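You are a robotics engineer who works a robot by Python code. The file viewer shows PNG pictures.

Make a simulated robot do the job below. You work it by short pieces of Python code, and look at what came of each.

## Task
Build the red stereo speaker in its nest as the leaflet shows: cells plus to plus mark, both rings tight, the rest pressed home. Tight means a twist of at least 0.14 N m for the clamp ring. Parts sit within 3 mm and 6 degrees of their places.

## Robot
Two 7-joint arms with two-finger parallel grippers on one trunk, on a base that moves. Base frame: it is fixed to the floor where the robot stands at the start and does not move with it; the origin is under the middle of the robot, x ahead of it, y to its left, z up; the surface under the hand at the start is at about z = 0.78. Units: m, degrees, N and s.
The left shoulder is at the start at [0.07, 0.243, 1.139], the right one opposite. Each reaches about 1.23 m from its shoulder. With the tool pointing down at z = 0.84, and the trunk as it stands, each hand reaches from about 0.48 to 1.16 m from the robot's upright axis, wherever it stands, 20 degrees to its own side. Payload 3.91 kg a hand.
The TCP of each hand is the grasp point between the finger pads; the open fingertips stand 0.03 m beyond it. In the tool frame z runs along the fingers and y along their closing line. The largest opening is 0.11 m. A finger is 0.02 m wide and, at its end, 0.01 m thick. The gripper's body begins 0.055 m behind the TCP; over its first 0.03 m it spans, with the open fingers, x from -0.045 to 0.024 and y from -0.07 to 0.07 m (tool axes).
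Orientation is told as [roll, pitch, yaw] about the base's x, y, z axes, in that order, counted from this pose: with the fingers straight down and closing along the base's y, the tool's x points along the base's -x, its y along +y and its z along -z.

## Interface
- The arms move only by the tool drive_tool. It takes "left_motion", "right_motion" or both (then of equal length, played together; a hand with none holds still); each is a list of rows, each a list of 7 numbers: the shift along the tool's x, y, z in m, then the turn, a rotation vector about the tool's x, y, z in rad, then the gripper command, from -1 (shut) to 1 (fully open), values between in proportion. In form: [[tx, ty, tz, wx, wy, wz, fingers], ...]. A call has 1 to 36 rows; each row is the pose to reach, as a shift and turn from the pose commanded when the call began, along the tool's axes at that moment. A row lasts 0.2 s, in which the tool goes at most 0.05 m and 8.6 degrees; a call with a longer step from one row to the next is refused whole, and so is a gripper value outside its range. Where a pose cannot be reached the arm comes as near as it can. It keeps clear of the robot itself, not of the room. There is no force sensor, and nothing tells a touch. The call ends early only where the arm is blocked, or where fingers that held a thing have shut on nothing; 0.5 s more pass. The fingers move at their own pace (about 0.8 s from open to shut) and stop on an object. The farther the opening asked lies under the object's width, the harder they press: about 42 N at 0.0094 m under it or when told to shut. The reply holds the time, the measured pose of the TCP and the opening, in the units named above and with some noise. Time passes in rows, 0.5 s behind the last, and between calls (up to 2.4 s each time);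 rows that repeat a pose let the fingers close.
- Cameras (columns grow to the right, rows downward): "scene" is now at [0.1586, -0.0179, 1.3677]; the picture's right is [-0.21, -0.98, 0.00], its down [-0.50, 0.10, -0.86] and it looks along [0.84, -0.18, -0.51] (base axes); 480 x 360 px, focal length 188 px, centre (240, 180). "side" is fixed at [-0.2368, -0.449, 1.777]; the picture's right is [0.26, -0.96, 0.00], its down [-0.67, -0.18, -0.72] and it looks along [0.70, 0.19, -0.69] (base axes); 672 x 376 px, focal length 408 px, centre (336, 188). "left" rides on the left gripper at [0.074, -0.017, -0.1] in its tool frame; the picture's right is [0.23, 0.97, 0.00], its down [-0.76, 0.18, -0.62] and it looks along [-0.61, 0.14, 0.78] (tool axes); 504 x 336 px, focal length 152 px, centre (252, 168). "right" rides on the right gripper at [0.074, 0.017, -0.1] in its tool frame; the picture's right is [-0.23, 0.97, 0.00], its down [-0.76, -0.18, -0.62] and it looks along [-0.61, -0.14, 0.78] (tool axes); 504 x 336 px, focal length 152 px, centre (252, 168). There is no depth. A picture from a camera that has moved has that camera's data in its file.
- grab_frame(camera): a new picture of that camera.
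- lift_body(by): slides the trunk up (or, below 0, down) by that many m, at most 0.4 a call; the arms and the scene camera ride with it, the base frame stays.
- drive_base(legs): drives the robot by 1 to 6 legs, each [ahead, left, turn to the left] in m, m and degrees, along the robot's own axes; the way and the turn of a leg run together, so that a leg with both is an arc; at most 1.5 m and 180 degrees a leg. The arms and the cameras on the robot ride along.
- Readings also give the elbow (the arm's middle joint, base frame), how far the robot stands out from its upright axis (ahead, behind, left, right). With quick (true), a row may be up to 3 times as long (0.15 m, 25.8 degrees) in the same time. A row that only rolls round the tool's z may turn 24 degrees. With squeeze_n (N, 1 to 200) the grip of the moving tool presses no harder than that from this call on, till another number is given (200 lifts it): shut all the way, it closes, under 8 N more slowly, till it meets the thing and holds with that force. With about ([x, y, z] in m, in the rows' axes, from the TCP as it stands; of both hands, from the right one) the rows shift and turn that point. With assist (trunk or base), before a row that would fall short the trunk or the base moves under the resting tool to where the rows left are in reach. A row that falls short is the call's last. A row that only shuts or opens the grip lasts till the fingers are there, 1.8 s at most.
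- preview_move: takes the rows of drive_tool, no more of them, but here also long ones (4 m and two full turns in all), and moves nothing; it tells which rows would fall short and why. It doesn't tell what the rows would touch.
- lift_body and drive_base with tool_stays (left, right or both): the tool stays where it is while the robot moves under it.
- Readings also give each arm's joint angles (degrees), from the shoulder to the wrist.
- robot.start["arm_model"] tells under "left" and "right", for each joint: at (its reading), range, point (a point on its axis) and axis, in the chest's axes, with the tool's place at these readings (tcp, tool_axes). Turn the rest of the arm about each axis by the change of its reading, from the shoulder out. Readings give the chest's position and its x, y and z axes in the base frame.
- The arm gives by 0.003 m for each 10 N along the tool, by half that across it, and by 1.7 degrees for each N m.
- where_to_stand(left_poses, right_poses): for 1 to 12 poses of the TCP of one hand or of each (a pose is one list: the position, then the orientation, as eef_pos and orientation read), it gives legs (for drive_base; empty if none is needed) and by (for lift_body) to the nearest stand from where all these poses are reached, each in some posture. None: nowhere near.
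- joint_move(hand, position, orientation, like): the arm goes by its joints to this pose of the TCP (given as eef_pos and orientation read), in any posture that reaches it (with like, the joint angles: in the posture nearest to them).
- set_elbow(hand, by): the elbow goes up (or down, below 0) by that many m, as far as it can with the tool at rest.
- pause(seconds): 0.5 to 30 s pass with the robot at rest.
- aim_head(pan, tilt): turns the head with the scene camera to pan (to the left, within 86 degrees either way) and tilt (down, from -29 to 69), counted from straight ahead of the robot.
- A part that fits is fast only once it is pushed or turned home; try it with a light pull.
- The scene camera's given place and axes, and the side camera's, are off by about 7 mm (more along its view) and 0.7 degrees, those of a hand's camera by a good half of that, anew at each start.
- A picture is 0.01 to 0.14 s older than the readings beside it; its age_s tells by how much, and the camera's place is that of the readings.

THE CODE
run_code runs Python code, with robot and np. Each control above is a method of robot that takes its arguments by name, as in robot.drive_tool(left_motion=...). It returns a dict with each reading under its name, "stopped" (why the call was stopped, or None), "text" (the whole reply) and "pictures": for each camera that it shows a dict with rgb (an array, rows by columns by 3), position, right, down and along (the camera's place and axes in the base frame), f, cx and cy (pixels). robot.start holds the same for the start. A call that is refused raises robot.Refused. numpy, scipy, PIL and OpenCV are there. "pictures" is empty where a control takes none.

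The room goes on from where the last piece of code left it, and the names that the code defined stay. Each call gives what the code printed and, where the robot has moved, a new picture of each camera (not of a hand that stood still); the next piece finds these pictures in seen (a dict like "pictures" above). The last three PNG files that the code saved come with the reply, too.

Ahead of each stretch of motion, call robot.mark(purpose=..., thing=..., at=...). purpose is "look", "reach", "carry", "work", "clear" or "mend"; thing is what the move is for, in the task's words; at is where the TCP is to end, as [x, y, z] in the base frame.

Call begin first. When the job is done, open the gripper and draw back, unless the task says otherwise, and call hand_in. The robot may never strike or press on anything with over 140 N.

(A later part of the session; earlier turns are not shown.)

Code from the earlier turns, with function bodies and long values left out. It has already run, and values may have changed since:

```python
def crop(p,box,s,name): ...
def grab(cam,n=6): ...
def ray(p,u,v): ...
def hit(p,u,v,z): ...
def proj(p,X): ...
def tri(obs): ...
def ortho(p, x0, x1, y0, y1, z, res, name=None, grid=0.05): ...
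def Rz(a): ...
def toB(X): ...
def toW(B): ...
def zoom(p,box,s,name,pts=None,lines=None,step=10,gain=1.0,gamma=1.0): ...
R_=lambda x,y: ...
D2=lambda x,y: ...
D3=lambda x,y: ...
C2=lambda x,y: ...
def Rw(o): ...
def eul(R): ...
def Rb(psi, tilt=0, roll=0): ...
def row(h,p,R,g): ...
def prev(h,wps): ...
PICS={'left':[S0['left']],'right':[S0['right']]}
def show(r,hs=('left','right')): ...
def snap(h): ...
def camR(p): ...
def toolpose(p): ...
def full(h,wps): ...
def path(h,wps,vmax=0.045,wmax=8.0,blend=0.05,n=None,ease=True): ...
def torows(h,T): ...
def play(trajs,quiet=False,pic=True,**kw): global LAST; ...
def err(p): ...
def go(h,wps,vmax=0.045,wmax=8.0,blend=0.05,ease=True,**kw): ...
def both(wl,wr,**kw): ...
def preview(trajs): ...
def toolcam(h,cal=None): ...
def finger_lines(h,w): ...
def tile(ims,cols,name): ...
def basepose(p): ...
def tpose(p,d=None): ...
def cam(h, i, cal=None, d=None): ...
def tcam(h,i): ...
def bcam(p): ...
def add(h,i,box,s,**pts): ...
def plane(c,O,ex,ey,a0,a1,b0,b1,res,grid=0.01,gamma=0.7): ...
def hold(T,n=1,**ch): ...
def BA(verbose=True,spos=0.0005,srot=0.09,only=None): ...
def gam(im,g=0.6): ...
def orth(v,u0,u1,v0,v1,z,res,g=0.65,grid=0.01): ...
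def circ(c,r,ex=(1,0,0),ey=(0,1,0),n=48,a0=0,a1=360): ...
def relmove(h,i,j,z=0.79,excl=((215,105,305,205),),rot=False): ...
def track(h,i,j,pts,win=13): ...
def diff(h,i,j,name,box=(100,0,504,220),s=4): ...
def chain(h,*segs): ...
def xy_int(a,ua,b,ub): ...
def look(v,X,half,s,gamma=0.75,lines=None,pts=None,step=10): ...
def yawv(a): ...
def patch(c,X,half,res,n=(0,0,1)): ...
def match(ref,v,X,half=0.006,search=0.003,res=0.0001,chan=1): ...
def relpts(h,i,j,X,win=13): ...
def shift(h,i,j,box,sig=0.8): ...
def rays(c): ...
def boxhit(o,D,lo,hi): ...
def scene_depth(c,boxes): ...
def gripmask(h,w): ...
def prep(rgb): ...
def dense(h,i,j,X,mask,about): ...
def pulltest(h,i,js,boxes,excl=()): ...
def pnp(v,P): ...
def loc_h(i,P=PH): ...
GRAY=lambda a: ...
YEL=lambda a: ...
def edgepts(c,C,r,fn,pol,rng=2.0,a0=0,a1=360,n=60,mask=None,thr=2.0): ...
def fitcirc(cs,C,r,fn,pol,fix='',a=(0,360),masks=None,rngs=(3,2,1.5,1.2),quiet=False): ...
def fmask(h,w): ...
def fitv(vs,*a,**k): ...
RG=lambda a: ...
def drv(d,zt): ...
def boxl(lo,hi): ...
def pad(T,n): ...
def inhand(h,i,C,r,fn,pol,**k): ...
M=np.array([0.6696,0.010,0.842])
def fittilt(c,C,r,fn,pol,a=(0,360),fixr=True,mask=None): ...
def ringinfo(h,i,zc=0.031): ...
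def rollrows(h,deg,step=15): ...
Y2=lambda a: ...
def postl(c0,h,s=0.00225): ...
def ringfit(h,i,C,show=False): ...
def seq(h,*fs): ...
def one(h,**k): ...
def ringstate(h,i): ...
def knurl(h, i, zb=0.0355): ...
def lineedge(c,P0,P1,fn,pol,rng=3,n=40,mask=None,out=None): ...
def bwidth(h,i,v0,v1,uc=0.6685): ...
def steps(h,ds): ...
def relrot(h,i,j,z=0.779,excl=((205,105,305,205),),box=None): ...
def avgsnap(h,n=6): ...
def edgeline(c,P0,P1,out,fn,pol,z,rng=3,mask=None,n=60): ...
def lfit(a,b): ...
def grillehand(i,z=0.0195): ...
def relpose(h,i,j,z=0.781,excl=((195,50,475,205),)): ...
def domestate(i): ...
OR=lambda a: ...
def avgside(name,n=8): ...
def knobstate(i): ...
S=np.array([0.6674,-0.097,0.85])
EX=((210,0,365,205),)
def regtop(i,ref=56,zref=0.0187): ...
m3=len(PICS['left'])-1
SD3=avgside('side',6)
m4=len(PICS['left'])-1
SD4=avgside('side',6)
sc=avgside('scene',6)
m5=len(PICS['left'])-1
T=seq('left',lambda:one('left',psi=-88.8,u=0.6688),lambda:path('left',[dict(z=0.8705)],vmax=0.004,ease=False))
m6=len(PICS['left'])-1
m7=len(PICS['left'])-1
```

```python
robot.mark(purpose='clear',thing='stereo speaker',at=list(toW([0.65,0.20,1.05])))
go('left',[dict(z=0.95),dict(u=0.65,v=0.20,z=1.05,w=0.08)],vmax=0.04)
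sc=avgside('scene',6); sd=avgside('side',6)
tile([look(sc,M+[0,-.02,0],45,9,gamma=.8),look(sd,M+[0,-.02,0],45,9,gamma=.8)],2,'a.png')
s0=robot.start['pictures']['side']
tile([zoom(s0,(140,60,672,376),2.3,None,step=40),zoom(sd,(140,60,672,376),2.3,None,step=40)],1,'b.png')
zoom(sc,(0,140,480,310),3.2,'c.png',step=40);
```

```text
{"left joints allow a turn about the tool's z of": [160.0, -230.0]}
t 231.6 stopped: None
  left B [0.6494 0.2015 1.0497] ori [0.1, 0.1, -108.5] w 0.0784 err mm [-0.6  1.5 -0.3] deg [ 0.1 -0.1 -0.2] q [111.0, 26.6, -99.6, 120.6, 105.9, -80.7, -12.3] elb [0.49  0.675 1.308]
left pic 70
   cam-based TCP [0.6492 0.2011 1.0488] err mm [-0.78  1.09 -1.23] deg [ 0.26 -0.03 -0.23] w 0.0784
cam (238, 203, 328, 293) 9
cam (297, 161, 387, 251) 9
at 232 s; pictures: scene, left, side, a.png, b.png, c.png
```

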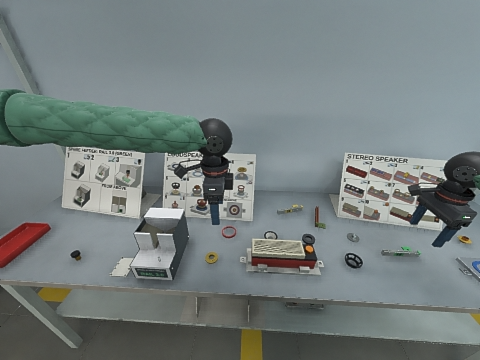

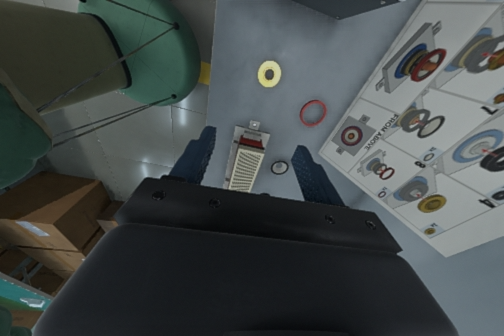

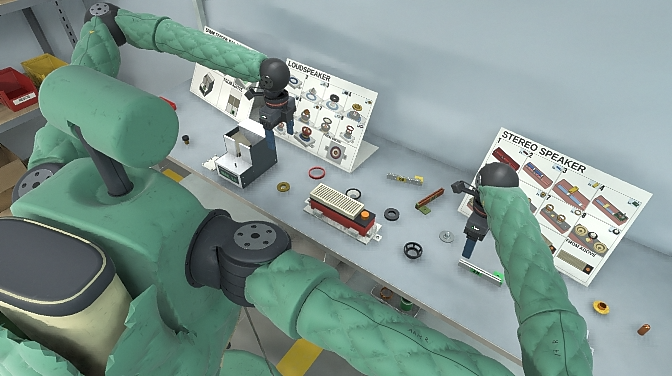

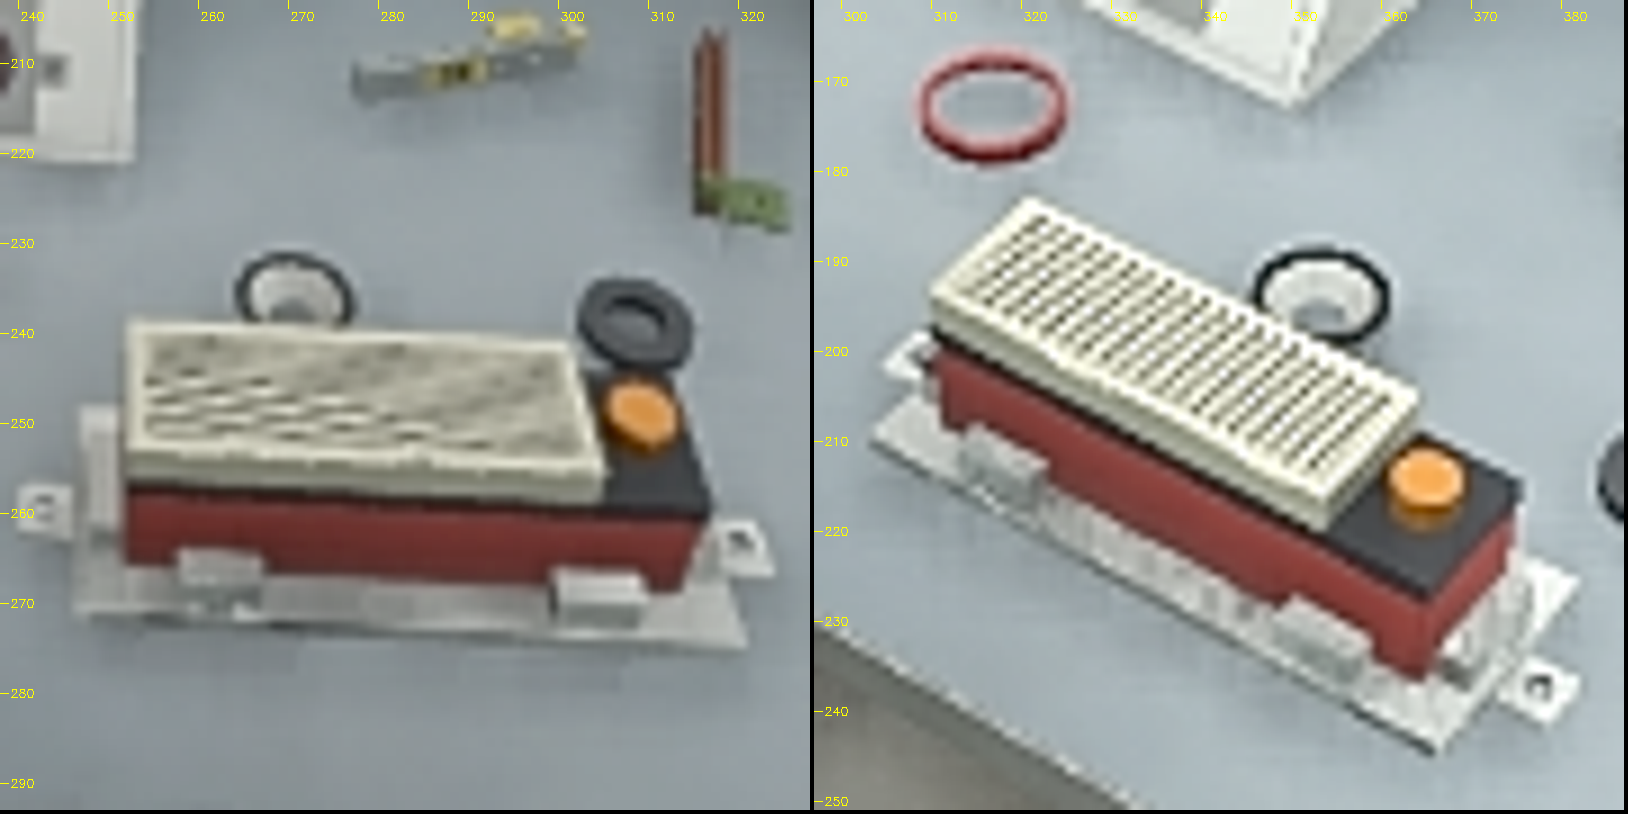

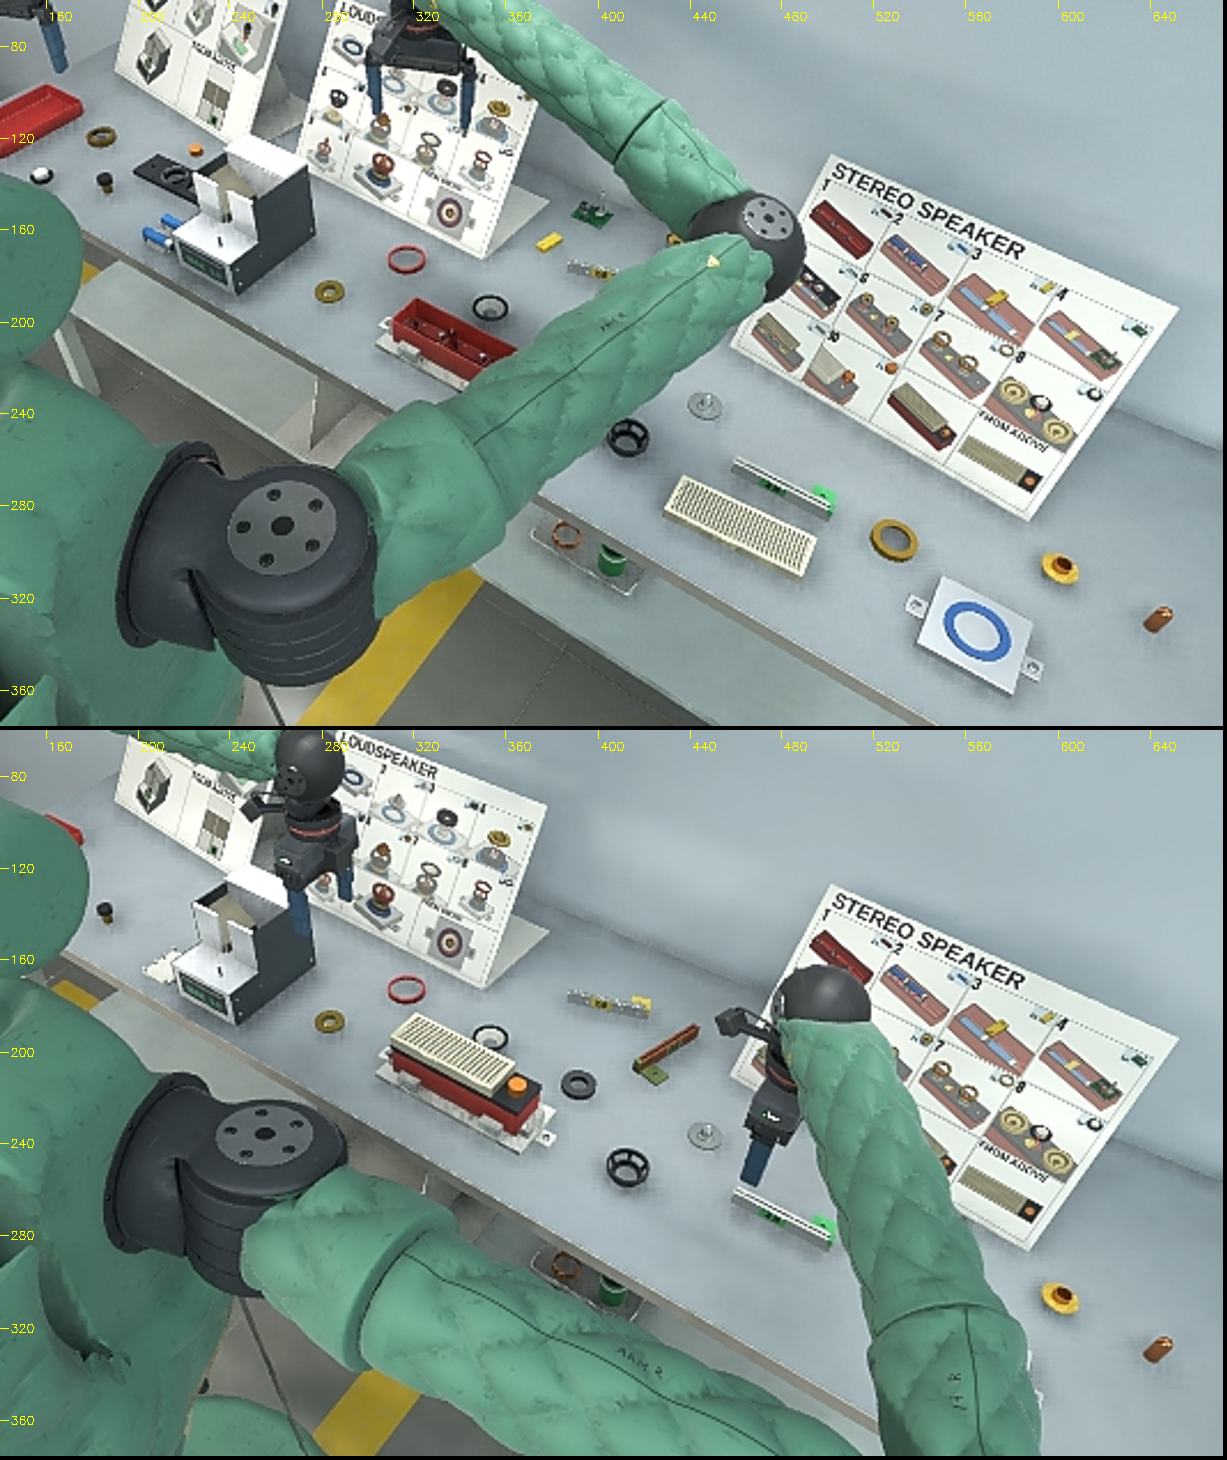

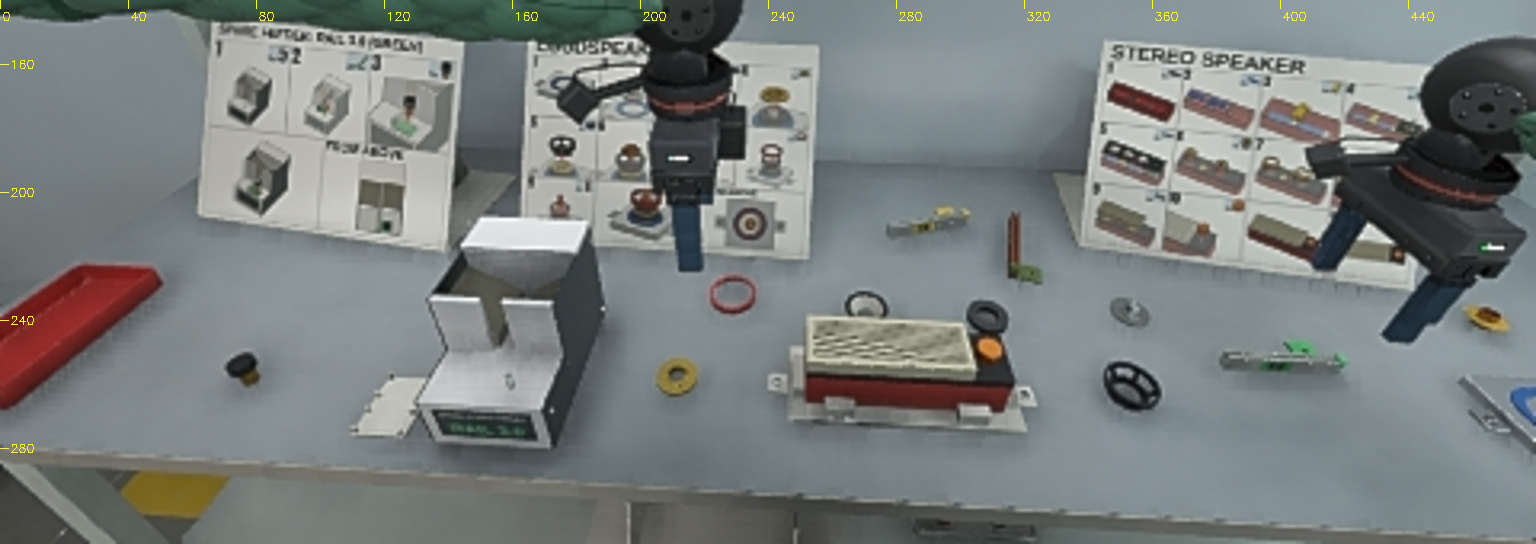

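Request:
hand_in()

```text
Handed in.
```

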